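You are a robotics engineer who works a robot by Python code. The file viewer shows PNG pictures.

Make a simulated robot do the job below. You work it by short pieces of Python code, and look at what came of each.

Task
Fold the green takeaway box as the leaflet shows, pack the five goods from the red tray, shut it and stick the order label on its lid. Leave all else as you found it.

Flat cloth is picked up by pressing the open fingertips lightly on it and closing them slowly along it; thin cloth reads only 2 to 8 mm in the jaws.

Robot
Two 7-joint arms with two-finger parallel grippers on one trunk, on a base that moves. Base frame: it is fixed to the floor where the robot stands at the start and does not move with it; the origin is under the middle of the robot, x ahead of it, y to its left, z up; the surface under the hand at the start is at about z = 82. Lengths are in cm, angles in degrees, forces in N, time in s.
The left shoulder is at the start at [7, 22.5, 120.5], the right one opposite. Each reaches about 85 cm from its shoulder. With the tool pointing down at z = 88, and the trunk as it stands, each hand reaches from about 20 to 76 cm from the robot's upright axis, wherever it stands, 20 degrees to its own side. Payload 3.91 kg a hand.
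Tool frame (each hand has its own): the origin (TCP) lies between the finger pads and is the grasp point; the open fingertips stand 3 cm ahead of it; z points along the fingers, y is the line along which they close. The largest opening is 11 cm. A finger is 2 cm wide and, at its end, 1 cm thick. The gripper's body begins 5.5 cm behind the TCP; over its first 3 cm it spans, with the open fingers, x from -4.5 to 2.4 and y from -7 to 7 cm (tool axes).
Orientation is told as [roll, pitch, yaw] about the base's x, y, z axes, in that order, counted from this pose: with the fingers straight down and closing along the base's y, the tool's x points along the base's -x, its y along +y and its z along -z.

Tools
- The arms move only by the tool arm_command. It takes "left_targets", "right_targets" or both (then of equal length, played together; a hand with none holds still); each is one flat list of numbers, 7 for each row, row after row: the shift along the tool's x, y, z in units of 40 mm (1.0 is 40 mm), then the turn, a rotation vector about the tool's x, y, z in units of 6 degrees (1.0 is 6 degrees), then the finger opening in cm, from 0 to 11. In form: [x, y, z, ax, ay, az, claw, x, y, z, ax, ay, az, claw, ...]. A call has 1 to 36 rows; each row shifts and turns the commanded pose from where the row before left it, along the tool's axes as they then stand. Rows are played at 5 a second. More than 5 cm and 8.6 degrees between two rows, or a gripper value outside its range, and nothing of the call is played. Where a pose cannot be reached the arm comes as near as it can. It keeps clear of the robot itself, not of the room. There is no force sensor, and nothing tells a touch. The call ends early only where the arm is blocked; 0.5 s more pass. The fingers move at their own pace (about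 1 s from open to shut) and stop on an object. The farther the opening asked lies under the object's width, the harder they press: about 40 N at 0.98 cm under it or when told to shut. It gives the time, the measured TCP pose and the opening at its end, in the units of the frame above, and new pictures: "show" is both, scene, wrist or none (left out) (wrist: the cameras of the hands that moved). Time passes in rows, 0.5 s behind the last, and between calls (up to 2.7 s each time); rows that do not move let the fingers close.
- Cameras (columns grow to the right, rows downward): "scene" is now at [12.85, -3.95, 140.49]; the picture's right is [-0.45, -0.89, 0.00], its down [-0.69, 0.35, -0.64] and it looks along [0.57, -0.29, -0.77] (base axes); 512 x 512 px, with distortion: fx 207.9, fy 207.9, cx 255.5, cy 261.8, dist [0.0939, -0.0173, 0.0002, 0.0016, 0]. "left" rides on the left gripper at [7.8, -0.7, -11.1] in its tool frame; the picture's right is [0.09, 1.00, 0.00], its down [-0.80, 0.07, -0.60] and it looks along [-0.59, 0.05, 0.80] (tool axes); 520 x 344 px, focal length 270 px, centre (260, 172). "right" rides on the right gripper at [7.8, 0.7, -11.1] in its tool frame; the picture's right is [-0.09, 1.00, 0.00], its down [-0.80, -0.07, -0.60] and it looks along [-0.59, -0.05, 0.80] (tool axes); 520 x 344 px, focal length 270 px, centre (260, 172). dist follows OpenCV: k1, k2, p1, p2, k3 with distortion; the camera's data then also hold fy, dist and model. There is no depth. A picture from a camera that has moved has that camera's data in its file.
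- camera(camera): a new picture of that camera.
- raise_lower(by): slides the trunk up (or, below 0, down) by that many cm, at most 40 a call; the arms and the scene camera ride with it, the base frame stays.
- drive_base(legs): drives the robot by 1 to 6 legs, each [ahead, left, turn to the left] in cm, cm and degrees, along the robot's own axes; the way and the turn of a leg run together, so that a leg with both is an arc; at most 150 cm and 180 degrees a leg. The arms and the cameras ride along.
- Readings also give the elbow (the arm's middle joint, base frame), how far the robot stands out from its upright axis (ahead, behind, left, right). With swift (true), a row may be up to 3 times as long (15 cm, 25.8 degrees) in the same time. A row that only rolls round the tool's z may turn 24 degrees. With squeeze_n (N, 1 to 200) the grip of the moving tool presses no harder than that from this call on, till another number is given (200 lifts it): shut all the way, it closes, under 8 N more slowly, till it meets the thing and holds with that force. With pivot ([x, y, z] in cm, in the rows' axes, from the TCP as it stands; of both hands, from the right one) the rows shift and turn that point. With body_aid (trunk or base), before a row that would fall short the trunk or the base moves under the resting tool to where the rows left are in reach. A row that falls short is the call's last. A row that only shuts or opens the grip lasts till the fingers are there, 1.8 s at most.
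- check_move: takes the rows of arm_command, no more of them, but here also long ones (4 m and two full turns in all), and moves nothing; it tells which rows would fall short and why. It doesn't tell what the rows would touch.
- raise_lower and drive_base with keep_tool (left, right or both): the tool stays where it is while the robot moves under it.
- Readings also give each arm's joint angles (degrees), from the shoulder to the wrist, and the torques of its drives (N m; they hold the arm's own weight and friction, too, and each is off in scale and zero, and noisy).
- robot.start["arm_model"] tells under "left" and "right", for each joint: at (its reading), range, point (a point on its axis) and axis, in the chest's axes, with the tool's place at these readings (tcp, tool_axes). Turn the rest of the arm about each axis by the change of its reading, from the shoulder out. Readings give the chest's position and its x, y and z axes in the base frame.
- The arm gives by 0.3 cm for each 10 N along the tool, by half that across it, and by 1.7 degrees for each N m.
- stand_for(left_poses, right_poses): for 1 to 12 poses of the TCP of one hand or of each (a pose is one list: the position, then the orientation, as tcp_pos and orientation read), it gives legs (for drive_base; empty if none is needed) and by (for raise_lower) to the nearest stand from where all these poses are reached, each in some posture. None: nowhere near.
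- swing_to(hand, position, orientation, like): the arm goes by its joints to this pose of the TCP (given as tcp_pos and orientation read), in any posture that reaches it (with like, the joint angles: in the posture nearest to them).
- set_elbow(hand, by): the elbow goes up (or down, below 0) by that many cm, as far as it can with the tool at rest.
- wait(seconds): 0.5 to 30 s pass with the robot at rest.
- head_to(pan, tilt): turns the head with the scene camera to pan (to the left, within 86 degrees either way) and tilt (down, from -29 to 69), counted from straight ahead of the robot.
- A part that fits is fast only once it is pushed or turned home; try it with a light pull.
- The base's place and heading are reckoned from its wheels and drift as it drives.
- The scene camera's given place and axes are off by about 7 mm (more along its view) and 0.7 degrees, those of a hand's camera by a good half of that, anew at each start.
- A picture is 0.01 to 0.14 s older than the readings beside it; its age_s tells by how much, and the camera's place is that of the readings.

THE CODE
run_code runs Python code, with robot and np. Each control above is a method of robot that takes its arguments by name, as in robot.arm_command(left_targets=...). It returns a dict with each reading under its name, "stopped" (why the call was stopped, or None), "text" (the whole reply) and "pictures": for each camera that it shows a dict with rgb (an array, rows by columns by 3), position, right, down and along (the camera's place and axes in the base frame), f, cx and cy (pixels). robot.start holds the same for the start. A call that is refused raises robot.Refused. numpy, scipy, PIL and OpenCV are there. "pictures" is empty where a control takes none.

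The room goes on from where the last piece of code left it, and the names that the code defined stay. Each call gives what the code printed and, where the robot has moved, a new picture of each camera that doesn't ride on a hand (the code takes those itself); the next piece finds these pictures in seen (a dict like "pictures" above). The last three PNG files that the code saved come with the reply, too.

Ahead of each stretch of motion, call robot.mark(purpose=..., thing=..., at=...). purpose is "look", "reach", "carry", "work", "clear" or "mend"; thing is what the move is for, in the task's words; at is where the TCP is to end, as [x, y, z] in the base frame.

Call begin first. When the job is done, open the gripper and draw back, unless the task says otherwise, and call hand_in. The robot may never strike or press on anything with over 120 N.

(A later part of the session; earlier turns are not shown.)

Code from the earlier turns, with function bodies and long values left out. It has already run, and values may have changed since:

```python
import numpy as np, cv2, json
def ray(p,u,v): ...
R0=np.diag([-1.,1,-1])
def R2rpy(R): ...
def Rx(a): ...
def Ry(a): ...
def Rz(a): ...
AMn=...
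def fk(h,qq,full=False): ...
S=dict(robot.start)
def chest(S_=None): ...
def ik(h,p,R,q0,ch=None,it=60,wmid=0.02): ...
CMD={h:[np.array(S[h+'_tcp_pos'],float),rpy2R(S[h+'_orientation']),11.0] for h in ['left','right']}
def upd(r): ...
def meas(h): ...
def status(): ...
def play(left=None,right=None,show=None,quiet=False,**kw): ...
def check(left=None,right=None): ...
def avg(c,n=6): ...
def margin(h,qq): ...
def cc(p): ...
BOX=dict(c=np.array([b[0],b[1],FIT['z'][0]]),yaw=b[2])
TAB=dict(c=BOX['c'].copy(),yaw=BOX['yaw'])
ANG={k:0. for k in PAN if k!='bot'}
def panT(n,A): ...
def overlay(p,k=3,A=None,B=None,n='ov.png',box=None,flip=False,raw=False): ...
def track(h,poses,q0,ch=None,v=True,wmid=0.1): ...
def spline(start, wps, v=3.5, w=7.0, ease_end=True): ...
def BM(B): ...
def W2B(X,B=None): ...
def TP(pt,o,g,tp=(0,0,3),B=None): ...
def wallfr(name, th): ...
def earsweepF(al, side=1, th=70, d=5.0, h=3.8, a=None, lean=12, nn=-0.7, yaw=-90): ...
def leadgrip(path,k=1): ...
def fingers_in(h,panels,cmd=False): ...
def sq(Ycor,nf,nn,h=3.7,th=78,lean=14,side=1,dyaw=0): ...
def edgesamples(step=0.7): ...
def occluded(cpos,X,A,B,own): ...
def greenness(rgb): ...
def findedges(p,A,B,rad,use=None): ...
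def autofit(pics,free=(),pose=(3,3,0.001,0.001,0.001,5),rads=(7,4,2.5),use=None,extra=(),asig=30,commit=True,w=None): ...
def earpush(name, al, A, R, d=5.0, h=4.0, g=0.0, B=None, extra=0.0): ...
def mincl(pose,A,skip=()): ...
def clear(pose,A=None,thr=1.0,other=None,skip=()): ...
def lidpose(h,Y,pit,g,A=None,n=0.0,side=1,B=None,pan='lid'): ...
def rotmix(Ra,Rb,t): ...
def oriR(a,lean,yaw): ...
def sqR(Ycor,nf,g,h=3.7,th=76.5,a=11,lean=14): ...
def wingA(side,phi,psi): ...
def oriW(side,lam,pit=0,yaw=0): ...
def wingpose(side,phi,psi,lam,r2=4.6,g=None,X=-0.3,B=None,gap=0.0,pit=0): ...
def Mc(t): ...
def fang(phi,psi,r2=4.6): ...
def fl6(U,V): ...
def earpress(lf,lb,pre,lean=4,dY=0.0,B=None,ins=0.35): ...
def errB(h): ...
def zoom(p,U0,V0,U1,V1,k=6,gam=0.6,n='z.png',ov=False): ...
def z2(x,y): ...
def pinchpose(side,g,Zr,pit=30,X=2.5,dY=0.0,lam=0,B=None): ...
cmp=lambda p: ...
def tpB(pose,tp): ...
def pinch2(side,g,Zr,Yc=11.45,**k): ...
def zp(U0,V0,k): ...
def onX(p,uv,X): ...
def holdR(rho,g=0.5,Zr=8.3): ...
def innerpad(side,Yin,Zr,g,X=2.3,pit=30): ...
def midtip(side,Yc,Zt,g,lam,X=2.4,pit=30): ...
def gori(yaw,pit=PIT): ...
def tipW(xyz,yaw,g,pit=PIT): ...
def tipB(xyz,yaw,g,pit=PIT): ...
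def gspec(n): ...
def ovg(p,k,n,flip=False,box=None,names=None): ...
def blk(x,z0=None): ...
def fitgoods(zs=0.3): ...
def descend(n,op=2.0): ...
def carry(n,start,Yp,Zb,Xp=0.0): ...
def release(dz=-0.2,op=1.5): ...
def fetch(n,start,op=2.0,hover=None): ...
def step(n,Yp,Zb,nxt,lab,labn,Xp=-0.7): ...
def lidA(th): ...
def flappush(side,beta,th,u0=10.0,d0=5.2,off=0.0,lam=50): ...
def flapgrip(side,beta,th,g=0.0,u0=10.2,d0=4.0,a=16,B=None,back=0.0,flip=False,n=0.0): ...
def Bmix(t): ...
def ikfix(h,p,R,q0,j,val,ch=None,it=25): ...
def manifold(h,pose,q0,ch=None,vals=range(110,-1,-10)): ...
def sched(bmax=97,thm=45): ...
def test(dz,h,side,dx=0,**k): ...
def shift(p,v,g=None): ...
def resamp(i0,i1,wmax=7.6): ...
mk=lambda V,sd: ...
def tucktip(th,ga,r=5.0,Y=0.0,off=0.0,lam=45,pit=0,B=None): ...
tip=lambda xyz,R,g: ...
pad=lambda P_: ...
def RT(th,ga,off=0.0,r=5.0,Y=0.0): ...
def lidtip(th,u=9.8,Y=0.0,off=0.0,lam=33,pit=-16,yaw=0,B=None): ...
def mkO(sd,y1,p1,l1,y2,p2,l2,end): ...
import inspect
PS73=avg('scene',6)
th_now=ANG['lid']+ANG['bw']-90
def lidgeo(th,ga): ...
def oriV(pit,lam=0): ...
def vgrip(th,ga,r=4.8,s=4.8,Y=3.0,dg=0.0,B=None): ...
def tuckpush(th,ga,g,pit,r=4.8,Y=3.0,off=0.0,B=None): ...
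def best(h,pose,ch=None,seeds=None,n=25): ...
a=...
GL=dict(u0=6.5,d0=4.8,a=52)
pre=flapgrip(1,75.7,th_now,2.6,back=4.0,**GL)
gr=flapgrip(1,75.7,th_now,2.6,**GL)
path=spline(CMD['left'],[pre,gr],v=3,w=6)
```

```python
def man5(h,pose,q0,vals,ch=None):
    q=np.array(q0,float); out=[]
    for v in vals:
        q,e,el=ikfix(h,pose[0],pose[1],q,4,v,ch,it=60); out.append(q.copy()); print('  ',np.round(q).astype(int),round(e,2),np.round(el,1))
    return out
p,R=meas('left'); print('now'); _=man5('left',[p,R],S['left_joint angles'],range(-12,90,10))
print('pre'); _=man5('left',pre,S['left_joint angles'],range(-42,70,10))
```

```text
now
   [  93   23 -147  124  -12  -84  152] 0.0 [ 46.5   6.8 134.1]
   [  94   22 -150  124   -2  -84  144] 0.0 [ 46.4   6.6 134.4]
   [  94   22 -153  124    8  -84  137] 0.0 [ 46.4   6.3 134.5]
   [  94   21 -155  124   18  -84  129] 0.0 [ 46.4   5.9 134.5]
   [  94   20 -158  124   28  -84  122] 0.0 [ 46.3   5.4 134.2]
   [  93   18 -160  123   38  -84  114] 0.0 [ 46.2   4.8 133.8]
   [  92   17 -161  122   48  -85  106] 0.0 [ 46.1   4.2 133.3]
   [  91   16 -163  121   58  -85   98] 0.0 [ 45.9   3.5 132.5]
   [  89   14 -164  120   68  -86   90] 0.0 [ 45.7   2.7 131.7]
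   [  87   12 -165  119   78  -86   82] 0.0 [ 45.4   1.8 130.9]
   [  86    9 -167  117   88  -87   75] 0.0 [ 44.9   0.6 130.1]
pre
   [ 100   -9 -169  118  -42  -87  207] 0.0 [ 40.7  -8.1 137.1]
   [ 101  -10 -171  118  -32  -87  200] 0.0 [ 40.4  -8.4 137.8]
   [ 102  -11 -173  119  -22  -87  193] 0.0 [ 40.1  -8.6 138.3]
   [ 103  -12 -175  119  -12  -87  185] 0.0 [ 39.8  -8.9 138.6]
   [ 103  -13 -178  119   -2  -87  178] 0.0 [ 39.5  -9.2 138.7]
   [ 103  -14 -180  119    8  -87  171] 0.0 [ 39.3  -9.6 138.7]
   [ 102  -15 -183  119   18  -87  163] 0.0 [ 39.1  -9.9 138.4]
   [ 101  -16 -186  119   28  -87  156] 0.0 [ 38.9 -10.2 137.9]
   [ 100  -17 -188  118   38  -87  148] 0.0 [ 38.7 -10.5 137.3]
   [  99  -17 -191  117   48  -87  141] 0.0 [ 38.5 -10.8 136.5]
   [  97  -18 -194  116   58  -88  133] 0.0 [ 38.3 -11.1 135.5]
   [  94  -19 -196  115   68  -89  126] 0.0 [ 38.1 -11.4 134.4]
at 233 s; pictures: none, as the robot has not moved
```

```python
def fkW(h,q,ch=None):
    c,A=ch or chest(); pp,RR,ps,axs=fk(h,np.array(q,float),True); return c+A@pp,A@RR,c+ps@A.T
def swingpath(h,q1,g,n=10,other=None,q0=None):
    q0=np.array(S[h+'_joint angles'] if q0 is None else q0,float)
    for t in np.linspace(0,1,n+1):
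        p,R,ps=fkW(h,q0+(q1-q0)*t); ps_=[p,R,g]
        print(' ',round(t,1),np.round(tpB(ps_,(0,0,3)),1),np.round(R2rpy(BM(BOX).T@R)),'elbow',np.round(W2B(ps[3]),0),'wrist',np.round(W2B(ps[5]),0),clear(ps_,thr=2.5,other=other))
pre=flapgrip(1,75.7,th_now,2.6,back=6.5,**GL); print(np.round(tpB(pre,(0,0,3)),1))
for j1 in (50,35,20):
    q1,e,el=ikfix('left',pre[0],pre[1],[36,52,-98,109,50,-34,44],0,j1,it=60); print(np.round(q1),e); swingpath('left',q1,1.7,other=CMD['right'])
```

```text
[-4.7 13.2 14.6]
[  50.   54. -123.  119.   68.  -37.   39.] 0.001722598603391286
  0.0 [-5.7 11.  13.8] [  2. -60.  -1.] elbow [-16.  32.  52.] wrist [-25.  11.  25.] []
  0.1 [-7.4  9.3 11.4] [ -1. -54.  -1.] elbow [-16.  34.  50.] wrist [-25.  10.  24.] []
  0.2 [-8.8  7.4  9.9] [ -4. -49.  -0.] elbow [-17.  35.  48.] wrist [-25.   9.  24.] ['f+/fw 2.0', 'f-/fw 2.2']
  0.3 [-9.7  5.7  9. ] [ -8. -46.  -0.] elbow [-18.  36.  46.] wrist [-25.   9.  24.] ['f+/fw 2.0', 'f-/fw 2.4']
  0.4 [-10.    4.4   8.8] [-11. -45.  -1.] elbow [-20.  38.  44.] wrist [-25.   9.  24.] ['f+/fw 1.9', 'f-/fw 2.4', 'hands 3.4']
  0.5 [-9.7  3.7  9. ] [-14. -46.  -1.] elbow [-21.  39.  43.] wrist [-25.   9.  24.] ['f+/fw 1.8', 'f-/fw 2.5', 'hands 3.2']
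  0.6 [-8.9  3.8  9.7] [-16. -49.  -1.] elbow [-23.  40.  42.] wrist [-25.  10.  24.] ['f+/fw 1.6', 'f-/fw 2.4', 'hands 3.7']
  0.7 [-7.9  4.8 10.6] [-17. -53.  -2.] elbow [-24.  41.  41.] wrist [-24.  12.  23.] ['f+/fw 2.0']
  0.8 [-6.6  6.7 11.8] [-14. -58.  -5.] elbow [-26.  42.  40.] wrist [-24.  13.  23.] []
  0.9 [-5.5  9.6 13.1] [ -5. -64. -11.] elbow [-28.  44.  39.] wrist [-25.  15.  23.] []
  1.0 [-4.7 13.2 14.6] [ 13. -69. -25.] elbow [-30.  45.  39.] wrist [-25.  18.  22.] []
[  35.   57. -105.  120.   62.  -32.   35.] 0.009794022838397684
  0.0 [-5.7 11.  13.8] [  2. -60.  -1.] elbow [-16.  32.  52.] wrist [-25.  11.  25.] []
  0.1 [-8.   8.3 11.2] [ -3. -53.   0.] elbow [-16.  34.  49.] wrist [-26.   9.  24.] []
  0.2 [-9.9  5.7  9.6] [ -7. -47.   1.] elbow [-17.  35.  47.] wrist [-26.   8.  24.] ['hands 3.8']
  0.3 [-11.    3.4   8.9] [-11. -44.   1.] elbow [-19.  37.  44.] wrist [-26.   7.  24.] ['hands 2.3']
  0.4 [-11.3   1.7   8.9] [-16. -43.   1.] elbow [-21.  38.  42.] wrist [-26.   7.  24.] ['hands 1.3']
  0.5 [-10.9   0.9   9.4] [-20. -44.   1.] elbow [-23.  39.  40.] wrist [-25.   8.  24.] ['hands 1.2']
  0.6 [-9.9  1.1 10.2] [-22. -47.   2.] elbow [-25.  41.  39.] wrist [-25.   9.  24.] ['hands 1.7']
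  0.7 [-8.5  2.6 11.1] [-22. -52.   2.] elbow [-27.  42.  38.] wrist [-25.  10.  24.] ['f+/fw 2.4', 'hands 3.2']
  0.8 [-6.9  5.1 12.1] [-19. -58.  -1.] elbow [-29.  43.  37.] wrist [-24.  12.  23.] []
  0.9 [-5.6  8.8 13.3] [ -9. -64.  -8.] elbow [-32.  44.  37.] wrist [-25.  15.  23.] []
  1.0 [-4.7 13.2 14.6] [ 13. -69. -25.] elbow [-34.  45.  37.] wrist [-25.  18.  22.] []
[ 20.  58. -88. 121.  55. -29.  31.] 0.00017793463768485984
  0.0 [-5.7 11.  13.8] [  2. -60.  -1.] elbow [-16.  32.  52.] wrist [-25.  11.  25.] []
  0.1 [-8.7  7.3 11. ] [ -4. -52.   1.] elbow [-16.  34.  49.] wrist [-26.   9.  25.] []
  0.2 [-10.9   3.8   9.5] [ -9. -45.   1.] elbow [-18.  35.  45.] wrist [-27.   7.  25.] ['hands 2.2']
  0.3 [-12.3   0.8   9.1] [-15. -42.   2.] elbow [-19.  37.  42.] wrist [-27.   6.  25.] ['hands 0.4']
  0.4 [-12.6  -1.3   9.4] [-20. -40.   3.] elbow [-22.  38.  40.] wrist [-26.   6.  25.] ['hands 0.2']
  0.5 [-12.   -2.1  10.1] [-25. -42.   4.] elbow [-24.  39.  38.] wrist [-26.   6.  25.] ['hands 0.3']
  0.6 [-10.6  -1.6  11. ] [-27. -45.   5.] elbow [-27.  41.  36.] wrist [-25.   7.  25.] ['hands 0.2']
  0.7 [-8.9  0.4 11.9] [-28. -50.   5.] elbow [-30.  42.  35.] wrist [-25.   9.  24.] ['hands 1.5']
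  0.8 [-7.1  3.7 12.7] [-24. -57.   3.] elbow [-32.  43.  35.] wrist [-24.  12.  24.] []
  0.9 [-5.6  8.1 13.5] [-12. -64.  -5.] elbow [-35.  44.  35.] wrist [-25.  14.  23.] []
  1.0 [-4.7 13.2 14.6] [ 13. -69. -25.] elbow [-38.  45.  35.] wrist [-25.  18.  22.] []
at 233 s; pictures: none, as the robot has not moved
```

```python
def oriL(pit,sgn=1,yaw=0): return Rz(yaw)@Ry(-pit)@Rz(90*sgn)@R0     # pointing ahead, closing up-down; sgn=1: camera on the right
def best2(h,pose,q0,n=12,ch=None):
    rs=np.random.RandomState(1); out=[]
    for i in range(n):
        q=np.clip(np.array(q0)+(rs.randn(7)*20 if i else 0),AMn[h]['rng'][:,0],AMn[h]['rng'][:,1])
        q,e,an=ik(h,pose[0],pose[1],q,ch,wmid=0.1)
        if e<0.1 and an<0.5: out.append((round(margin(h,q)),np.round(q).astype(int).tolist()))
    return sorted(out,reverse=True)[:1]
for sgn,j7 in((1,-55),(-1,125)):
    for pit in (65,78,88):
        pk=TP([11.8,26.1,7.0],oriL(pit,sgn),0,(0,0,3),TAB); pl=TP([-3.6,-2,9.0],oriL(pit,sgn),0,(0,0,3))
        print(sgn,pit,'pick',best2('left',pk,[20,45,-80,100,55,-25,j7]),clear(pk),'place',best2('left',pl,[20,45,-80,100,55,-25,j7]))
        for yaw in(-25,-45):
            pk=TP([11.8,26.1,7.0],oriL(pit,sgn,yaw),0,(0,0,3),TAB); pl=TP([-3.6,-2,9.0],oriL(pit,sgn,yaw),0,(0,0,3))
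            print('    yaw',yaw,'pick',best2('left',pk,[20,45,-80,100,55,-25,j7]),'place',best2('left',pl,[20,45,-80,100,55,-25,j7]))
```

```text
1 65 pick [(41, [5, 18, -15, 81, 5, -19, 112])] ['f+/disp 1.0', 'f+/label 0.0', 'f-/disp 0.9', 'f-/label 0.0'] place [(26, [-10, 3, -55, 97, 55, -19, 88])]
    yaw -25 pick [(53, [12, 30, -14, 72, -25, -2, 115])] place [(37, [-9, 23, -47, 107, 20, -22, 101])]
    yaw -45 pick [(44, [31, 38, -33, 51, -40, 21, 113])] place [(39, [-14, 16, -21, 105, -24, -18, 97])]
1 78 pick [(44, [6, 21, -25, 73, 17, -1, 117])] ['f+/disp 1.0', 'f+/label 0.0', 'f-/disp 1.0', 'f-/label 0.0'] place [(26, [-11, 3, -55, 89, 54, 0, 94])]
    yaw -25 pick [(52, [12, 32, -25, 65, -10, 18, 120])] place [(45, [-6, 25, -55, 99, 29, -3, 105])]
    yaw -45 pick [(39, [32, 34, -37, 41, -33, 41, 110])] place [(45, [-4, 33, -44, 99, 0, 5, 110])]
1 88 pick [(41, [8, 18, -27, 64, 24, 15, 118])] ['body/table 0.5', 'f+/disp 1.0', 'f+/label 0.0', 'f-/disp 1.0', 'f-/label 0.0'] place [(25, [-8, 2, -58, 79, 59, 12, 102])]
    yaw -25 pick [(51, [14, 29, -28, 56, -2, 33, 121])] place [(46, [-6, 23, -56, 91, 33, 12, 108])]
    yaw -45 pick [(24, [36, 29, -45, 26, -23, 59, 115])] place [(53, [-2, 32, -50, 91, 8, 20, 112])]
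-1 65 pick [(61, [39, 46, -82, 80, 23, -29, -18])] ['f+/disp 0.9', 'f+/label 0.0', 'f-/disp 1.0', 'f-/label 0.0'] place [(22, [70, 6, -125, 98, -43, -90, 77])]
    yaw -25 pick [(64, [43, 52, -83, 73, 12, 3, -20])] place [(39, [33, 37, -98, 105, 44, -35, -49])]
    yaw -45 pick [(53, [53, 48, -94, 57, 8, 30, -21])] place [(39, [43, 46, -101, 105, 22, -17, -38])]
-1 78 pick [(42, [32, 39, -80, 70, 42, -18, -26])] ['f+/disp 1.0', 'f+/label 0.0', 'f-/disp 1.0', 'f-/label 0.0'] place [(21, [-4, 7, -65, 87, 63, -7, -80])]
    yaw -25 pick [(54, [37, 46, -84, 63, 30, 13, -19])] place [(37, [14, 33, -82, 97, 47, -12, -60])]
    yaw -45 pick [(39, [45, 39, -93, 41, 32, 41, -10])] place [(47, [34, 43, -98, 97, 35, -2, -44])]
-1 88 pick [(31, [28, 31, -77, 57, 53, -7, -26])] ['body/table 0.5', 'f+/disp 1.0', 'f+/label 0.0', 'f-/disp 1.0', 'f-/label 0.0'] place [(22, [-6, 3, -61, 78, 62, 10, -76])]
    yaw -25 pick [(41, [33, 37, -81, 48, 43, 22, -15])] place [(32, [11, 28, -81, 88, 52, 2, -59])]
    yaw -45 pick [(26, [54, 3, 118, 31, 8, -87, 128])] place [(46, [23, 39, -88, 89, 38, 13, -47])]
at 233 s; pictures: none, as the robot has not moved
```

```python
GL=dict(u0=6.5,d0=4.8,a=54); THF=27; YT=1.5; GO=6.4
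def oriM(pit,roll,lam=0): return Rx(lam)@Ry(-pit)@Rz(roll)@R0
hov=tuckpush(th_now,0,GO,-7,Y=YT,off=1.0); print(np.round(tpB(hov,(0,0,3)),1))
W=[tip([-6.3,-13.5,16.5],oriM(47,12),2.5),tip([-4.5,-15,23],oriM(26,45),4.5),tip([1.5,-14,28],oriM(6,75),GO),tip([6.3,-7.5,28],oriM(-5,90),GO),hov]
RP=spline(CMD['right'],W,v=4.2,w=7.8)
for p in RP: print(np.round(tpB(p,(0,0,3)),1),round(p[2],1),clear(p,thr=1.8,other=CMD['left']))
def foldpath(th,gas,B=None):
    pe=vgrip(th,gas[-1],Y=YT,B=B); pit=-np.degrees(np.arcsin(-(BM(B or BOX).T@pe[1])[0,2]))
    return [tuckpush(th,ga,GO,np.interp(ga,[0,gas[-1]],[-7,pit]),Y=YT,B=B) for ga in gas]
FP=[tuckpush(t,0,GO,-7,Y=YT,off=o) for t,o in((21,1.0),(24,0.8),(THF,0.3))]+foldpath(THF,[8,20,35,50,65,80,93,103,108])+[vgrip(THF,112,Y=YT)]
CL=[vgrip(t,112,Y=YT) for t in np.arange(THF+6,73,6.5)]
for p in FP+CL: print(np.round(tpB(p,(0,0,3)),2),round(p[2],2),np.round(R2rpy(BM(BOX).T@p[1])))
check(right=RP); r=check(right=RP[::2]+FP[::1]+CL[::1])
```

```text
[ 6.5  1.5 26.5]
[ -5.7 -11.8  14.5] 1.9 []
[ -6.2 -13.   15.8] 2.3 []
[ -6.4 -13.6  17. ] 2.6 []
[ -6.3 -14.   18.2] 3.0 []
[ -6.1 -14.4  19.4] 3.3 []
[ -5.7 -14.7  20.6] 3.7 []
[ -5.2 -14.9  21.7] 4.1 []
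[ -4.6 -15.   22.8] 4.4 []
[ -4.  -14.9  24. ] 4.8 []
[ -3.  -14.8  25.2] 5.3 []
[ -1.8 -14.6  26.5] 5.8 []
[ -0.5 -14.4  27.5] 6.2 []
[  1.  -14.1  28. ] 6.4 []
[  2.7 -13.2  28. ] 6.4 []
[  5.1 -10.7  28. ] 6.4 ['f+/tuck -0.0']
[ 6.3 -7.6 28. ] 6.4 ['f+/tuck 1.1']
[ 6.4 -4.3 27.7] 6.4 ['f+/tuck 1.2']
[ 6.5 -0.4 26.9] 6.4 ['f+/tuck 1.0']
[ 6.5  1.5 26.5] 6.4 ['f+/tuck 0.9']
[ 5.55  1.5  26.2 ] 6.4 [ 7.  0. 90.]
[ 4.36  1.5  25.79] 6.4 [ 7.  0. 90.]
[ 2.93  1.5  25.16] 6.4 [ 7.  0. 90.]
[ 1.99  1.5  24.69] 6.4 [ 7.  0. 90.]
[ 1.08  1.5  24.01] 6.4 [ 7.  0. 90.]
[ 0.17  1.5  22.92] 6.4 [ 8.  0. 90.]
[-0.43  1.5  21.64] 6.4 [ 8.  0. 90.]
[-0.62  1.5  20.31] 6.4 [ 8.  0. 90.]
[-0.44  1.5  19.05] 6.4 [ 8.  0. 90.]
[-0.03  1.5  18.03] 6.4 [ 9.  0. 90.]
[ 0.43  1.5  17.33] 6.4 [ 9.  0. 90.]
[ 0.71  1.5  17.01] 6.4 [ 9.  0. 90.]
[ 0.53  1.5  16.94] 5.53 [ 7.  0. 90.]
[-0.4   1.5  16.13] 5.53 [ 1.  0. 90.]
[-1.32  1.5  15.15] 5.53 [-5.  0. 90.]
[-2.11  1.5  14.08] 5.53 [-12.   0.  90.]
[-2.78  1.5  12.92] 5.53 [-18.   0.  90.]
[-3.32  1.5  11.69] 5.53 [-25.   0.  90.]
[-3.71  1.5  10.41] 5.53 [-32.   0.  90.]
[-3.95  1.5   9.1 ] 5.53 [-38.   0.  90.]
every row is in reach
every row is in reach
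at 233 s; pictures: scene
```

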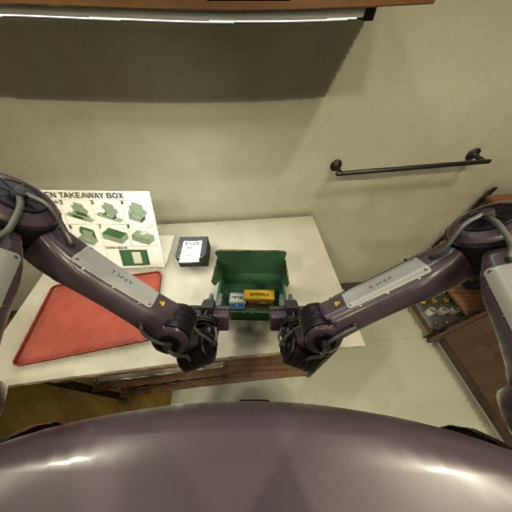

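```python
c=cc(PS73); 
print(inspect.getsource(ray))
def onplaneX(c,uv,X,B):
    o=W2B(np.array(c['position']),B); d=BM(B).T@np.ravel(ray(c,uv)[-1] if isinstance(ray(c,uv),tuple) else ray(c,uv)); return o+d*(X-o[0])/d[0]
def onplaneZ(c,uv,Z,B):
    o=W2B(np.array(c['position']),B); d=BM(B).T@np.ravel(ray(c,uv)[-1] if isinstance(ray(c,uv),tuple) else ray(c,uv)); return o+d*(Z-o[2])/d[2]
for uv in[(200,220),(312,216)]: print('table back',onplaneZ(c,uv,-0.2,BOX))
xb=onplaneZ(c,(256,218),-0.2,BOX)[0]; a=onplaneX(c,(256,99),xb,BOX); print('cabinet underside at wall',a); print('front edge',onplaneZ(c,(256,8),a[2],BOX))
W=[tip([-6.3,-13.5,16.5],oriM(47,12),2.5),tip([-4.2,-15,23],oriM(26,45),4.5),tip([3.2,-14.8,28.0],oriM(6,75),GO),tip([7.2,-10,28.4],oriM(-4,88),GO),hov]
RP=spline(CMD['right'],W,v=4.4,w=8.0)
for p,(q,e,a_1) in zip(RP,track('right',RP,S['right_joint angles'],v=False)): print(np.round(tpB(p,(0,0,3)),1),round(p[2],1),clear(p,thr=1.8,other=CMD['left']),np.round(q).astype(int),np.round(W2B(fkW('right',q)[2][[3,5]])).tolist())
r=check(right=RP)
```

```text
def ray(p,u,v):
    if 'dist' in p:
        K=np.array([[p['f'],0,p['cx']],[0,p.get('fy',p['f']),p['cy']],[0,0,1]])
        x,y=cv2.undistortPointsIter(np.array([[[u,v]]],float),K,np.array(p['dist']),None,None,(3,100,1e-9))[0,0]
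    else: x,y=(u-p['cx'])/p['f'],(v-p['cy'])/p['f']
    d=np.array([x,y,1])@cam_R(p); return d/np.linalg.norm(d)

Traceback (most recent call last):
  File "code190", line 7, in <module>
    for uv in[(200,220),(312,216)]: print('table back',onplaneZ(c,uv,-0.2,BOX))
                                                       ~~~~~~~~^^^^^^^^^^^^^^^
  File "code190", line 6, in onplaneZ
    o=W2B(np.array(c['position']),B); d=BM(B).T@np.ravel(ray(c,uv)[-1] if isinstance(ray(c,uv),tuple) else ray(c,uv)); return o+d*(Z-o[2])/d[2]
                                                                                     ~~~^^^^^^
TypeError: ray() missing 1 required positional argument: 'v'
at 233 s; pictures: none, as the robot has not moved
```

```python
def onplane(c,uv,ax,val,B=None):
    B=B or BOX; o=W2B(np.array(c['position']),B); d=BM(B).T@ray(c,*uv); return o+d*(val-o[ax])/d[ax]
for uv in[(200,220),(312,216)]: print('table back',onplane(c,uv,2,-0.2))
xb=onplane(c,(256,218),2,-0.2)[0]; aa=onplane(c,(256,99),0,xb); print('cabinet underside at wall',aa); print('front edge',onplane(c,(256,8),2,aa[2]))
W=[tip([-6.3,-13.5,16.5],oriM(47,12),2.5),tip([-4.2,-15,23],oriM(26,45),4.5),tip([3.2,-14.8,28.0],oriM(6,75),GO),tip([7.2,-10,28.4],oriM(-4,88),GO),hov]
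RP=spline(CMD['right'],W,v=4.4,w=8.0)
for p,(q,e,a_1) in zip(RP,track('right',RP,S['right_joint angles'],v=False)): print(np.round(tpB(p,(0,0,3)),1),round(p[2],1),clear(p,thr=1.8,other=CMD['left']),np.round(q).astype(int),np.round(W2B(fkW('right',q)[2][[3,5]])).tolist())
r=check(right=RP)
```

```text
table back [45.81 27.65 -0.2 ]
table back [ 49.91 -30.31  -0.2 ]
cabinet underside at wall [48.06 -0.81 48.48]
front edge [306.88   3.11  48.48]
[ -5.7 -11.9  14.6] 2.0 [] [  89   33 -138  127  -10  -81  134] [[-17.0, -39.0, 50.0], [-24.0, -12.0, 27.0]]
[ -6.2 -13.1  15.9] 2.3 [] [  76   49 -118  131  -19  -76  117] [[-23.0, -45.0, 46.0], [-23.0, -13.0, 30.0]]
[ -6.4 -13.7  17.2] 2.7 [] [ 42  55 -74 133 -41 -75 106] [[-30.0, -47.0, 38.0], [-22.0, -14.0, 33.0]]
[ -6.2 -14.1  18.6] 3.1 [] [ 12  38 -32 132 -72 -77  98] [[-36.0, -42.0, 28.0], [-21.0, -15.0, 35.0]]
[ -5.8 -14.5  19.8] 3.5 [] [ -5   9  -7 132 -70 -87  53] [[-44.0, -28.0, 22.0], [-19.0, -15.0, 37.0]]
[ -5.3 -14.8  21.1] 3.9 [] [ -7  -5  -3 132 -58 -95  23] [[-45.0, -22.0, 22.0], [-17.0, -15.0, 40.0]]
[ -4.7 -14.9  22.3] 4.2 [] [  -4   -9   -3  131  -46 -102    4] [[-43.0, -19.0, 22.0], [-15.0, -15.0, 42.0]]
[ -4.  -15.   23.4] 4.6 [] [   1   -9   -5  129  -35 -108  -12] [[-41.0, -19.0, 22.0], [-13.0, -15.0, 43.0]]
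[ -2.8 -14.9  24.7] 5.1 [] [   7  -10   -6  125  -25 -114  -26] [[-38.0, -19.0, 23.0], [-10.0, -15.0, 45.0]]
[ -1.2 -14.9  26. ] 5.7 [] [  12   -3  -11  121   -7 -115  -42] [[-35.0, -22.0, 23.0], [-8.0, -16.0, 46.0]]
[  0.6 -14.9  27.1] 6.1 [] [  16   -5   -9  116   -7 -115  -50] [[-33.0, -21.0, 24.0], [-6.0, -16.0, 46.0]]
[  2.4 -14.8  27.9] 6.4 [] [  20   -6   -8  111   -7 -115  -57] [[-31.0, -21.0, 24.0], [-3.0, -16.0, 47.0]]
[  4.4 -14.3  28.2] 6.4 [] [  25   -7   -7  103   -7 -115  -62] [[-29.0, -20.0, 26.0], [0.0, -15.0, 47.0]]
[  6.7 -11.8  28.4] 6.4 ['f+/tuck 1.8'] [  32   -9   -7   92   -7 -115  -66] [[-26.0, -19.0, 28.0], [4.0, -13.0, 47.0]]
[ 7.2 -8.9 28.4] 6.4 [] [  36  -12   -9   85   -7 -115  -67] [[-24.0, -17.0, 29.0], [6.0, -10.0, 47.0]]
[ 7.1 -5.2 27.9] 6.4 [] [  39  -15  -10   79   -7 -115  -65] [[-23.0, -16.0, 31.0], [7.0, -6.0, 47.0]]
[ 6.7 -0.7 27. ] 6.4 ['f+/tuck 1.3'] [  43  -19  -12   71   -7 -115  -61] [[-22.0, -13.0, 33.0], [8.0, -1.0, 47.0]]
[ 6.5  1.5 26.5] 6.4 ['f+/tuck 0.9'] [  45  -22  -12   66   -7 -115  -59] [[-22.0, -12.0, 34.0], [9.0, 1.0, 47.0]]
right hand would fall short: row 7, 8, 9, 10, 11 (row 7: the arm would meet the robot's body; short by 1.5 cm and 7.0 degrees; another posture of the arm reaches the last pose; with body_aid the robot looks for a place from which the rows are in reach)
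at 233 s; pictures: scene
```

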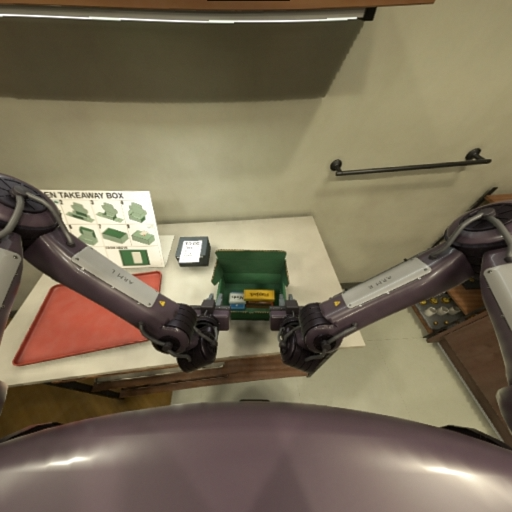

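```python
print(r.keys()); print(best2('right',hov,[100,30,-100,80,-60,10,60],n=20))
for nm,ps_ in (('hov',hov),('V',FP[-1]),('end',CL[-2])):
    print(nm)
    q=ik('right',ps_[0],ps_[1],[100,30,-100,80,-60,10,60])[0]
    for v in range(140,-30,-20):
        q2,e,el=ikfix('right',ps_[0],ps_[1],q,0,v,None,it=80)
        if e<0.1: q=q2; print('  ',np.round(q).astype(int),round(margin('right',q)),np.round(W2B(el)))
def variant(W,v=4.4,w=8.0,show=True):
    RP=spline(CMD['right'],W,v=v,w=w); tr=track('right',RP,S['right_joint angles'],v=False,wmid=0.01)
    if show:
        for p,(q,e,a_1) in zip(RP,tr): print(np.round(tpB(p,(0,0,3)),1),clear(p,thr=1.5,other=CMD['left']),np.round(q).astype(int),round(e,1),round(a_1,1))
    check(right=RP); return RP
RP=variant([tip([-6,-14,15.5],oriM(44,4),2.2),tip([-4.8,-15.5,20],oriM(22,18),3.5),tip([1,-15.5,26],oriM(2,50),5.5),tip([7.2,-11,28.4],oriM(-6,82),GO),hov])
```

```text
dict_keys(['stopped', 'text', 'right hand would fall short', 'pictures'])
[(9, [110, -14, -134, 48, -68, 53, 63])]
hov
   [ 120  -16 -150   61  -33   62   91] -3 [-17. -15.  65.]
   [ 100  -17 -115   28  -91   34   41] -7 [-15. -13.  56.]
V
   [ 120  -20 -159   77   -8   47  113] -12 [-18. -13.  64.]
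   [ 100   -4 -120   65  -68   28   71] 16 [-13. -20.  56.]
   [ 80  -1 -83  53 -93  -6  55] -9 [-13. -21.  47.]
end
   [ 140  -65 -165  104    1   -6  156] -42 [-34.   4.  60.]
   [ 120  -32 -150  103  -32  -12  129] -9 [-21.  -7.  63.]
   [ 100   -7 -130  100  -56  -27  107] 16 [-14. -19.  56.]
   [  80    7 -109   97  -71  -44   90] 13 [-13. -25.  46.]
   [ 60  12 -87  95 -81 -60  76] 3 [-17. -28.  37.]
   [ 40  12 -64  95 -82 -77  57] 2 [-23. -28.  30.]
   [  20  -11  -32   83 -125 -109   68] -41 [-31. -17.  25.]
[ -5.6 -12.1  14.1] [] [  88   34 -134  126  -23  -79  146] 0.0 0.0
[ -5.9 -13.5  15. ] [] [  75   48 -114  129  -34  -73  136] 0.0 0.0
[ -6.1 -14.3  16.1] [] [ 54  50 -81 129 -65 -68 143] 0.0 0.0
[ -5.9 -14.8  17.3] [] [ 54  47 -73 128 -83 -58 149] 0.0 0.0
[ -5.5 -15.3  18.6] [] [ 69  47 -82 126 -84 -44 151] 0.0 0.0
[ -4.9 -15.5  19.8] [] [ 79  46 -87 123 -84 -31 148] 0.0 0.0
[ -4.2 -15.5  21. ] [] [ 84  45 -88 120 -84 -23 141] 0.0 0.0
[ -3.3 -15.4  22.3] [] [ 88  44 -90 116 -84 -16 132] 0.0 0.0
[ -2.1 -15.4  23.5] [] [ 93  42 -92 110 -84  -8 124] 0.0 0.0
[ -0.9 -15.4  24.7] [] [ 97  39 -95 104 -84  -1 115] 0.0 0.0
[  0.4 -15.5  25.6] [] [ 102   36 -100   98  -84    6  106] 0.0 0.0
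[  1.7 -15.4  26.4] [] [ 104   32 -103   91  -84   11   96] 0.0 0.0
[  3.4 -14.9  27.1] [] [ 106   28 -105   84  -84   16   86] 0.0 0.0
[  5.1 -14.   27.7] [] [ 107   22 -108   76  -84   21   75] 0.0 0.0
[  6.5 -12.8  28.2] [] [ 108   16 -112   67  -84   26   65] 0.0 0.0
[  7.2 -11.3  28.4] [] [ 109   10 -116   60  -84   32   56] 0.0 0.0
[ 7.2 -9.1 28.3] [] [ 109    6 -118   57  -83   34   54] 0.0 0.0
[ 7.1 -5.4 27.8] [] [ 108   -1 -119   52  -83   37   53] 0.0 0.0
[ 6.7 -0.7 26.9] ['f+/tuck 1.2'] [ 106  -10 -122   43  -82   42   51] 0.0 0.0
[ 6.5  1.5 26.5] ['f+/tuck 0.9'] [ 105  -15 -126   38  -82   45   51] 0.0 0.0
every row is in reach
at 233 s; pictures: scene
```

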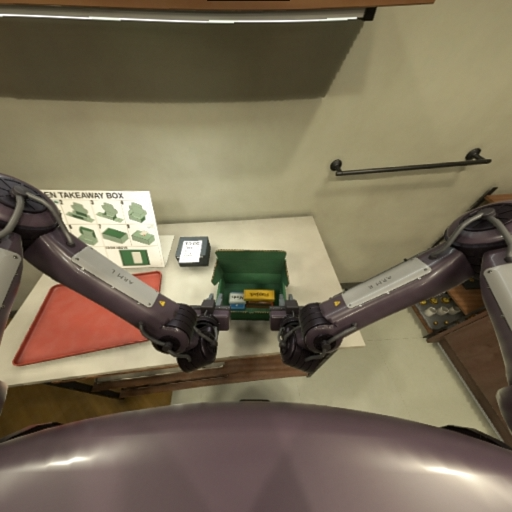

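```python
def oriV(pit,lam=None): return Ry(-pit)@Rx(LAMV if lam is None else lam)@Rz(90)@R0
def marg(h,pose,q0):
    q=ik(h,pose[0],pose[1],q0)[0]; out=[]
    for v in range(130,50,-5):
        q2,e,el=ikfix(h,pose[0],pose[1],q,0,v,None,it=60)
        if e<0.1: out.append((round(margin(h,q2)),np.round(q2).astype(int).tolist()))
    return max(out) if out else None
for LAMV in(0,8,15):
    for Y in(1.5,-1.5):
        print(LAMV,Y,oriV(0)[:,2].round(2),[marg('right',p,[100,10,-110,70,-60,10,60]) for p in(tuckpush(THF,0,GO,0,Y=Y,off=0.8),tuckpush(THF,60,GO,-5,Y=Y),vgrip(THF,112,Y=Y),vgrip(69,112,Y=Y))])
LAMV=0
for back,up,j1 in((8,1.0,52),(9,2,52),(8,2,45)):
    pre=shift(flapgrip(1,75.7,th_now,1.7,back=back,**GL),[0,0,up]); q1,e,el=ikfix('left',pre[0],pre[1],[36,52,-98,109,50,-34,44],0,j1,it=60); print(np.round(q1),round(e,2)); swingpath('left',q1,1.7,n=6,other=CMD['right'])
```

```text
0 1.5 [ 0.  0. -1.] [(19, [115, -4, -124, 71, -63, 35, 76]), (21, [110, -2, -124, 76, -61, 32, 80]), (17, [105, -6, -129, 68, -58, 35, 77]), (20, [90, -1, -123, 99, -64, -39, 102])]
0 -1.5 [ 0.  0. -1.] [(19, [115, 2, -123, 76, -65, 32, 74]), (21, [110, 3, -123, 80, -63, 30, 78]), (20, [105, 0, -127, 73, -60, 32, 75]), (22, [90, 5, -123, 103, -62, -42, 99])]
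8 1.5 [ 0.    0.14 -0.99] [(24, [115, 4, -123, 78, -55, 32, 79]), (24, [110, 6, -123, 82, -54, 30, 82]), (24, [100, 4, -119, 73, -60, 27, 73]), (31, [80, 15, -113, 104, -53, -50, 79])]
8 -1.5 [ 0.    0.14 -0.99] [(25, [115, 10, -122, 82, -57, 31, 76]), (24, [110, 11, -123, 86, -55, 28, 79]), (23, [100, 10, -118, 76, -61, 25, 71]), (35, [55, 30, -88, 108, -49, -62, 47])]
15 1.5 [ 0.    0.26 -0.97] [(28, [110, 12, -116, 81, -56, 27, 75]), (30, [105, 14, -116, 85, -54, 25, 78]), (28, [100, 11, -119, 78, -52, 27, 74]), (36, [75, 25, -111, 108, -36, -50, 58])]
15 -1.5 [ 0.    0.26 -0.97] [(27, [110, 17, -115, 84, -57, 26, 72]), (29, [105, 19, -116, 88, -55, 24, 75]), (29, [100, 16, -118, 81, -54, 25, 72]), (32, [75, 32, -112, 112, -32, -49, 53])]
[  52.   54. -129.  122.   76.  -35.   36.] 0.01
  0.0 [-5.7 11.  13.8] [  2. -60.  -1.] elbow [-16.  32.  52.] wrist [-25.  11.  25.] []
  0.2 [-8.7  8.2 10.2] [ -3. -50.  -1.] elbow [-17.  35.  49.] wrist [-26.  10.  24.] ['f+/fw 2.2', 'f-/fw 2.4']
  0.3 [-10.5   5.3   8.8] [-10. -45.  -1.] elbow [-19.  37.  46.] wrist [-26.   9.  24.] ['f+/fw 2.3']
  0.5 [-10.6   3.7   9.2] [-16. -46.  -1.] elbow [-21.  39.  43.] wrist [-26.  10.  24.] ['hands 3.5']
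  0.7 [-9.3  4.3 10.8] [-18. -52.  -2.] elbow [-24.  41.  41.] wrist [-26.  12.  24.] []
  0.8 [-7.5  7.6 13.1] [-13. -62.  -6.] elbow [-26.  43.  40.] wrist [-26.  14.  23.] []
  1.0 [-6.2 13.6 15.8] [ 14. -71. -27.] elbow [-30.  44.  39.] wrist [-27.  18.  23.] []
[  52.   56. -130.  125.   77.  -34.   33.] 0.01
  0.0 [-5.7 11.  13.8] [  2. -60.  -1.] elbow [-16.  32.  52.] wrist [-25.  11.  25.] []
  0.2 [-9.1  8.1 10.2] [ -3. -50.  -1.] elbow [-17.  35.  49.] wrist [-26.  10.  24.] ['f+/fw 2.5']
  0.3 [-11.2   5.2   9. ] [-10. -44.  -1.] elbow [-19.  37.  46.] wrist [-26.   9.  24.] []
  0.5 [-11.5   3.5   9.7] [-16. -45.  -2.] elbow [-21.  39.  43.] wrist [-26.  10.  25.] ['hands 3.4']
  0.7 [-10.3   4.1  11.6] [-19. -52.  -2.] elbow [-24.  41.  41.] wrist [-26.  12.  25.] []
  0.8 [-8.4  7.6 14.2] [-14. -62.  -5.] elbow [-27.  43.  40.] wrist [-27.  15.  24.] []
  1.0 [-7.1 13.8 17.2] [ 14. -71. -27.] elbow [-30.  45.  39.] wrist [-28.  18.  24.] []
[  45.   58. -119.  124.   71.  -33.   33.] 0.0
  0.0 [-5.7 11.  13.8] [  2. -60.  -1.] elbow [-16.  32.  52.] wrist [-25.  11.  25.] []
  0.2 [-9.3  7.5 10.1] [ -4. -49.  -0.] elbow [-17.  35.  48.] wrist [-26.   9.  24.] []
  0.3 [-11.4   4.1   9. ] [-12. -44.  -0.] elbow [-19.  37.  45.] wrist [-26.   9.  25.] ['hands 3.1']
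  0.5 [-11.4   2.4   9.8] [-18. -44.  -0.] elbow [-22.  40.  42.] wrist [-26.   9.  25.] ['hands 2.5']
  0.7 [-9.9  3.2 11.6] [-21. -51.   0.] elbow [-25.  42.  40.] wrist [-26.  11.  25.] ['hands 3.8']
  0.8 [-7.7  7.  14. ] [-16. -62.  -4.] elbow [-29.  44.  39.] wrist [-26.  14.  24.] []
  1.0 [-6.2 13.6 16.8] [ 14. -71. -27.] elbow [-32.  46.  39.] wrist [-27.  18.  24.] []
at 233 s; pictures: none, as the robot has not moved
```

```python
LAMV=0; YT=1.0
pre=shift(flapgrip(1,77,th_now,1.7,back=8,**GL),[0,0,1.5]); q1,e,el=ikfix('left',pre[0],pre[1],[36,52,-98,109,50,-34,44],0,48,it=60); print(np.round(q1),round(e,2)); swingpath('left',q1,1.7,n=6,other=CMD['right'])
robot.mark(purpose='reach',thing="the lid's left dust flap",at=[float(x) for x in pre[0]])
try:
    r=upd(robot.swing_to(hand='left',position=[float(x) for x in pre[0]],orientation=[float(x) for x in R2rpy(pre[1])],like=[float(x) for x in q1]))
    print(r['text']); CMD['left']=[pre[0].copy(),pre[1].copy(),1.7]
except robot.Refused as e: print('refused',e)
status()
PS74=avg('scene',4); PL74=avg('left',4)
overlay(PS74,k=6,box=(170,200,350,360),n='s.png'); overlay(PL74,k=3,flip=True,n='l.png')
```

```text
[  48.   54. -124.  123.   76.  -35.   33.] 0.0
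  0.0 [-5.7 11.  13.8] [  2. -60.  -1.] elbow [-16.  32.  52.] wrist [-25.  11.  25.] []
  0.2 [-9.   7.6 10.2] [ -4. -50.  -0.] elbow [-17.  35.  48.] wrist [-26.   9.  24.] ['f+/fw 2.4']
  0.3 [-10.9   4.4   9. ] [-11. -45.  -0.] elbow [-19.  37.  45.] wrist [-26.   9.  24.] ['hands 3.3']
  0.5 [-11.    2.7   9.6] [-17. -45.  -0.] elbow [-21.  39.  42.] wrist [-26.   9.  24.] ['hands 2.6']
  0.7 [-9.6  3.3 11.3] [-20. -52.  -0.] elbow [-24.  41.  40.] wrist [-26.  11.  24.] ['hands 3.8']
  0.8 [-7.6  7.  13.7] [-15. -62.  -3.] elbow [-27.  43.  39.] wrist [-26.  14.  24.] []
  1.0 [-6.2 13.3 16.3] [ 13. -71. -24.] elbow [-30.  44.  38.] wrist [-27.  17.  23.] []
clock: 236.2
left_tcp_pos: [43.97, -12.33, 99.64]
left_orientation: [13.3, -71.3, -51.6]
left_finger_gap: 1.67
left_joint angles: [44.8, 55.4, -120.8, 123.2, 74.8, -33.4, 31.8]
left_joint torques: [7.67, 2.24, 5.61, 5.5, 1.05, 0.74, -0.01]
left_elbow: [37.85, 25.27, 120.2]
right_tcp_pos: [33.73, -34.86, 97.34]
right_orientation: [-1.6, -59.6, -24.3]
right_finger_gap: 1.68
right_joint angles: [86.7, 25.8, -136.6, 123.0, -24.2, -85.9, 154.1]
right_joint torques: [14.82, 0.65, 6.01, 2.89, 0.61, -0.73, -0.03]
right_elbow: [16.13, -53.71, 131.11]
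trunk travel left (down, up): [-83.6, 10.4]
robot x, y, heading: [-0.01, -7.72, -25.9]
stands out: [45.3, 26.5, 53.7, 41.8]
chest position: [0.65, -7.79, 134.17]
chest axes: [[0.8978, -0.4404, -0.0031], [0.4404, 0.8978, -0.0006], [0.0031, -0.0009, 1.0]]
head pan, tilt: [0.0, 51.9]
left [ 43.97 -12.33  99.64] [ 13.3 -71.3 -51.6] gap 1.67 err [-0.03  0.06  0.04] 0.3 q [44.8, 55.4, -120.8, 123.2, 74.8, -33.4, 31.8]
right [ 33.73 -34.86  97.34] [ -1.6 -59.6 -24.3] gap 1.68 err [-0.15  0.19 -0.13] 0.4 q [86.7, 25.8, -136.6, 123.0, -24.2, -85.9, 154.1]
at 236 s; pictures: scene, s.png, l.png
```

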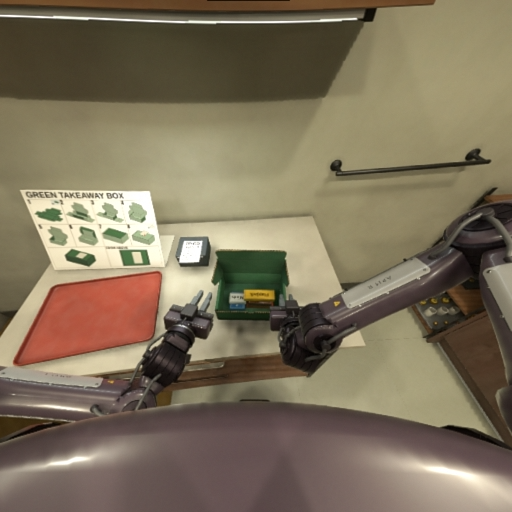

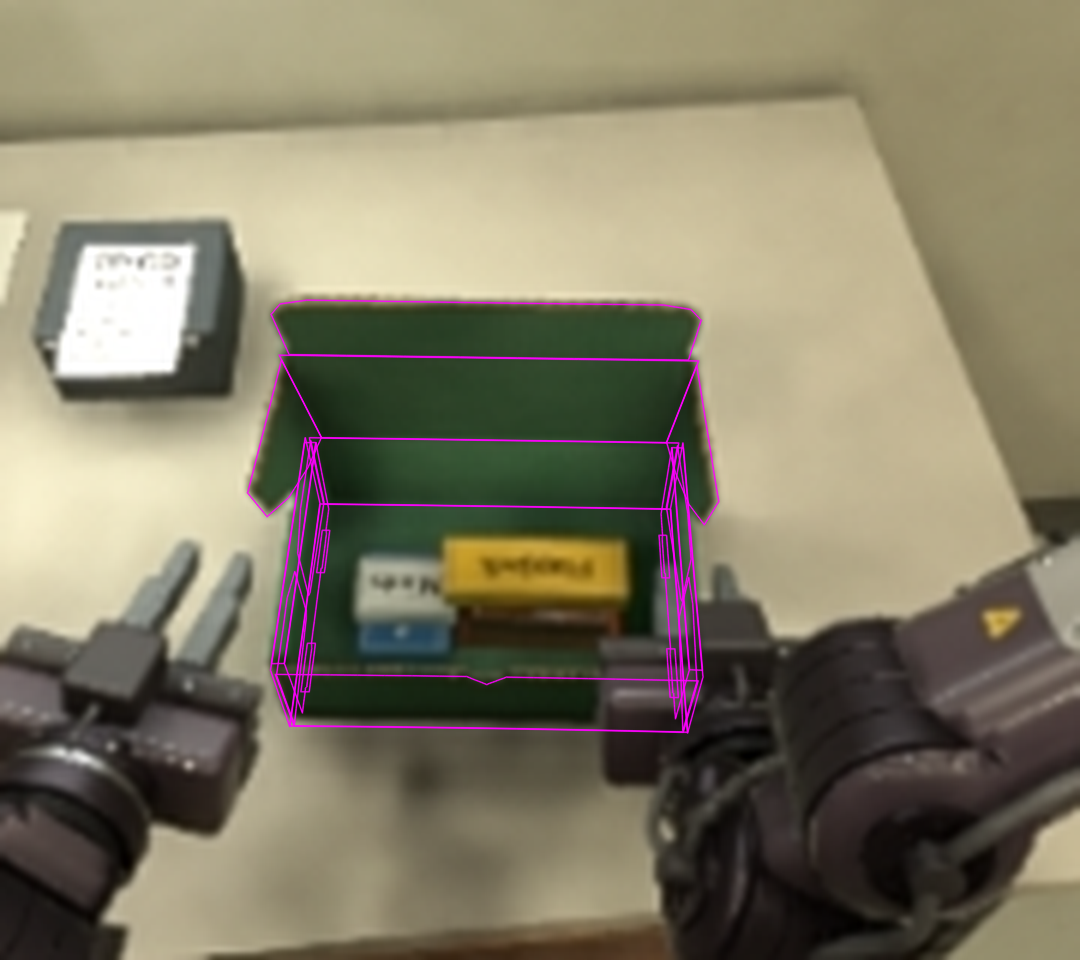

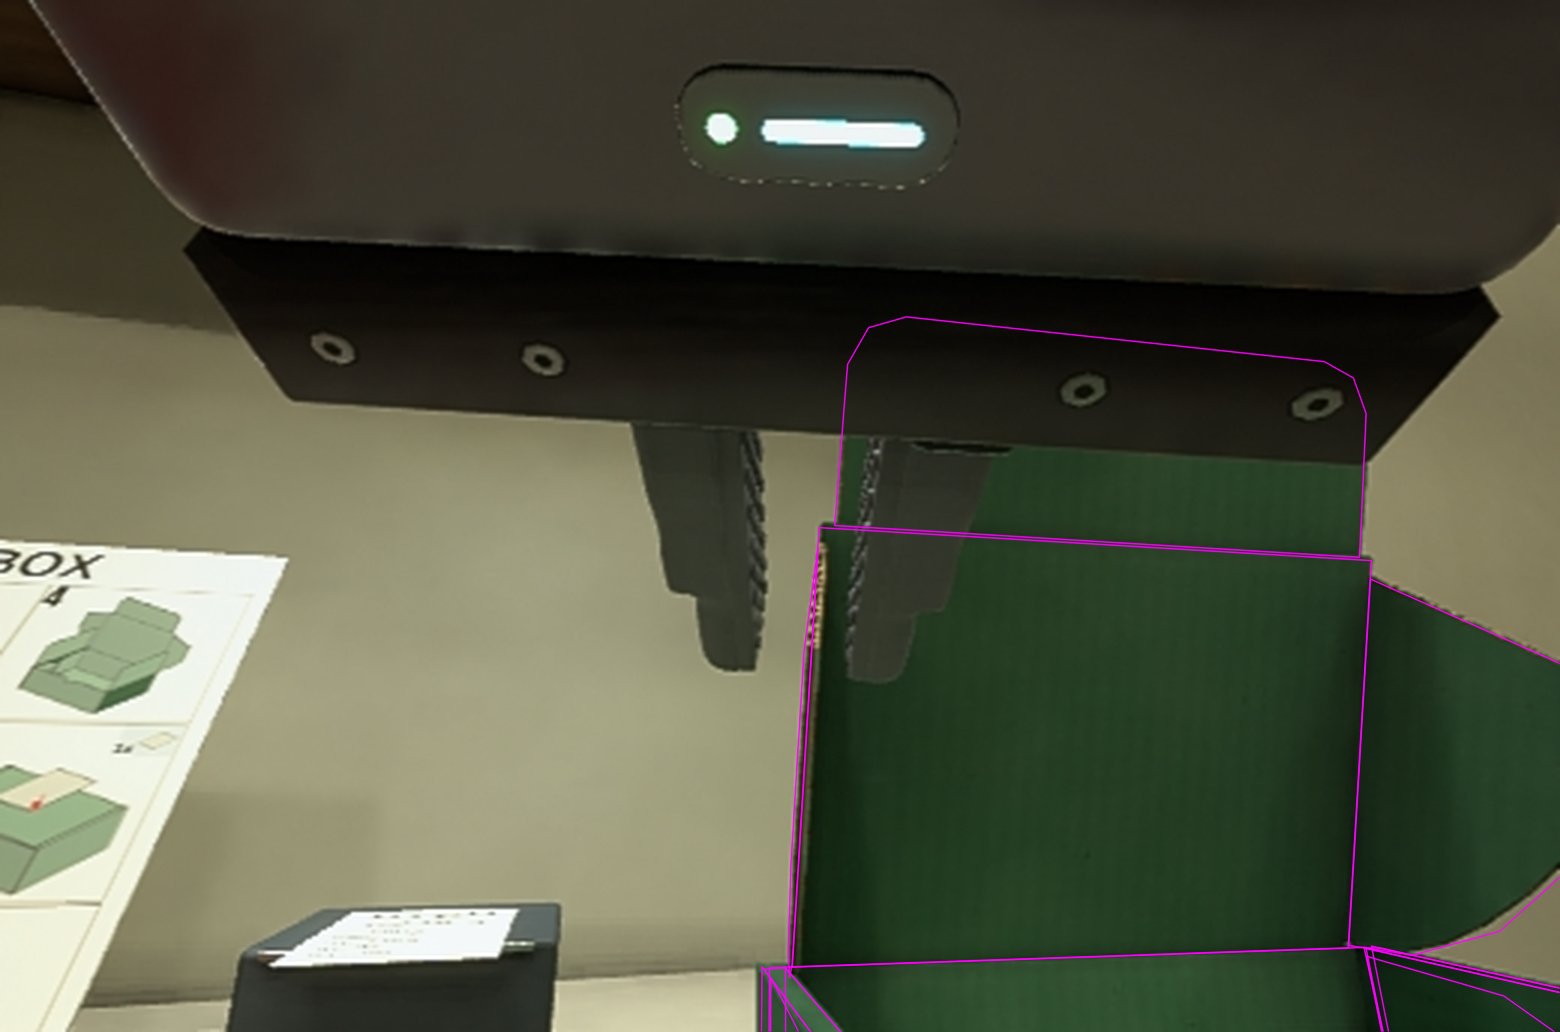

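```python
ANG['dL']=77
LP=spline(CMD['left'],[flapgrip(1,77,th_now,1.7,back=3.5,**GL),flapgrip(1,77,th_now,1.7,**GL)],v=2.4,w=6)
LP+=[flapgrip(1,77,th_now,0,**GL)]*4+[flapgrip(1,be,th,0,**GL) for be,th in((79,18.8),(82.5,20.5),(86,23),(88.5,25.5),(89.5,THF))]
hov=tuckpush(THF,0,GO,-3,Y=YT,off=0.8); print(np.round(tpB(hov,(0,0,3)),1))
wait_=tip([3.0,-14,26.0],oriM(-1,84),GO)
RP=spline(CMD['right'],[tip([-6,-14,15.5],oriM(45,5),2.2),tip([-4.6,-15.5,19.5],oriM(25,22),3.5),tip([-0.5,-15.3,24],oriM(8,54),5.5),wait_],v=4.4,w=8.0)
print(len(LP),len(RP))
for p in LP: print(np.round(tpB(p,(0,0,3)),1),p[2],clear(p,thr=1.0,skip=('dL',)))
for i,p in enumerate(RP): print(np.round(tpB(p,(0,0,3)),1),clear(p,dict(ANG,lid=lidA(18 if i<9 else 27)),thr=1.8,other=LP[min(i,len(LP)-1)]))
n=max(len(LP),len(RP)); pad=lambda T,n:T+[T[-1]]*(n-len(T))
R2=spline(wait_,[tip([3.9,-8,25.8],oriM(-3,90),GO),hov],v=4.4)+foldpath(THF,[8,35,65,93,108])+[vgrip(THF,112,Y=YT)]+[vgrip(t,112,Y=YT) for t in(40,55,69)]
r=check(left=pad(LP,n+len(R2)),right=pad(RP,n)+R2)
```

```text
[ 3.4  1.  25.6]
14 16
[-5.1 13.1 15.3] 1.7 []
[-3.4 12.8 14.1] 1.7 []
[-1.6 12.4 13.2] 1.7 []
[ 0.3 12.  12.6] 1.7 []
[ 1.2 11.9 12.3] 1.7 []
[ 1.2 11.9 12.3] 0.0 []
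[ 1.2 11.9 12.3] 0.0 []
[ 1.2 11.9 12.3] 0.0 []
[ 1.2 11.9 12.3] 0.0 []
[ 1.2 11.7 12.2] 0.0 []
[ 1.  11.4 12. ] 0.0 []
[ 0.8 11.1 11.7] 0.0 []
[ 0.6 10.9 11.4] 0.0 []
[ 0.5 10.8 11.2] 0.0 []
[ -5.6 -12.2  14.2] []
[ -5.9 -13.6  15.2] []
[ -6.1 -14.4  16.2] []
[ -5.7 -14.9  17.3] []
[ -5.2 -15.3  18.5] []
[ -4.6 -15.5  19.5] []
[ -4.  -15.5  20.5] []
[ -3.2 -15.4  21.5] []
[ -2.3 -15.4  22.5] []
[ -1.4 -15.3  23.3] []
[ -0.6 -15.3  24. ] []
[  0.3 -15.2  24.6] []
[  1.1 -14.9  25.1] []
[  1.9 -14.6  25.6] []
[  2.7 -14.2  25.9] []
[  3. -14.  26.] []
every row is in reach
at 236 s; pictures: scene
```

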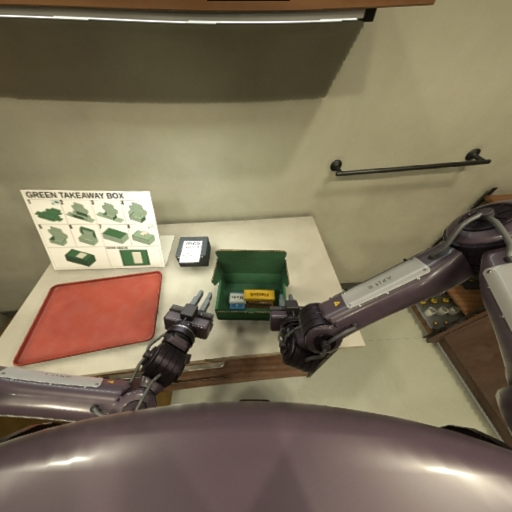

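```python
LP=spline(CMD['left'],[flapgrip(1,77,th_now,1.7,back=3.5,**GL),flapgrip(1,77,th_now,1.7,**GL)],v=2.0,w=6)
LP+=[flapgrip(1,77,th_now,0,**GL)]*4+[flapgrip(1,be,th,0,**GL) for be,th in((78.5,18.6),(81,19.8),(84,21.7),(86.8,23.8),(88.7,25.8),(89.5,THF))]
print(len(LP),len(RP))
robot.mark(purpose='work',thing="the lid with its dust flaps",at=[float(x) for x in LP[-1][0]])
r=play(left=LP,right=RP)
print(errB('left'),errB('right'),S['left_joint torques'])
ANG.update(lid=lidA(THF),dL=89.5,dR=86)
PS75=avg('scene',4); PL75=avg('left',4); PR75=avg('right',4)
overlay(PS75,k=6,box=(170,200,350,360),n='s.png'); overlay(PL75,k=3,flip=True,n='l.png'); overlay(PR75,k=3,flip=True,n='r.png')
```

```text
16 16
left [ 48.54 -18.17  94.02] [  2.9 -81.1 -30.1] gap 0.2 err [ 0.07 -0.12 -0.02] 0.3 q [32.3, 34.3, -105.3, 94.5, 81.1, -33.0, 36.8]
right [ 42.24 -42.61 111.39] [ 1.1  0.2 57.1] gap 6.39 err [ 0.04  0.11 -0.01] 0.2 q [112.9, 24.1, -117.0, 87.3, -74.2, 22.4, 67.8]
[ 0.11 -0.08 -0.02] [-0.01  0.12 -0.01] [7.15, -0.03, 5.03, 4.32, 0.52, 0.32, 0.02]
at 240 s; pictures: scene, s.png, l.png, r.png
```

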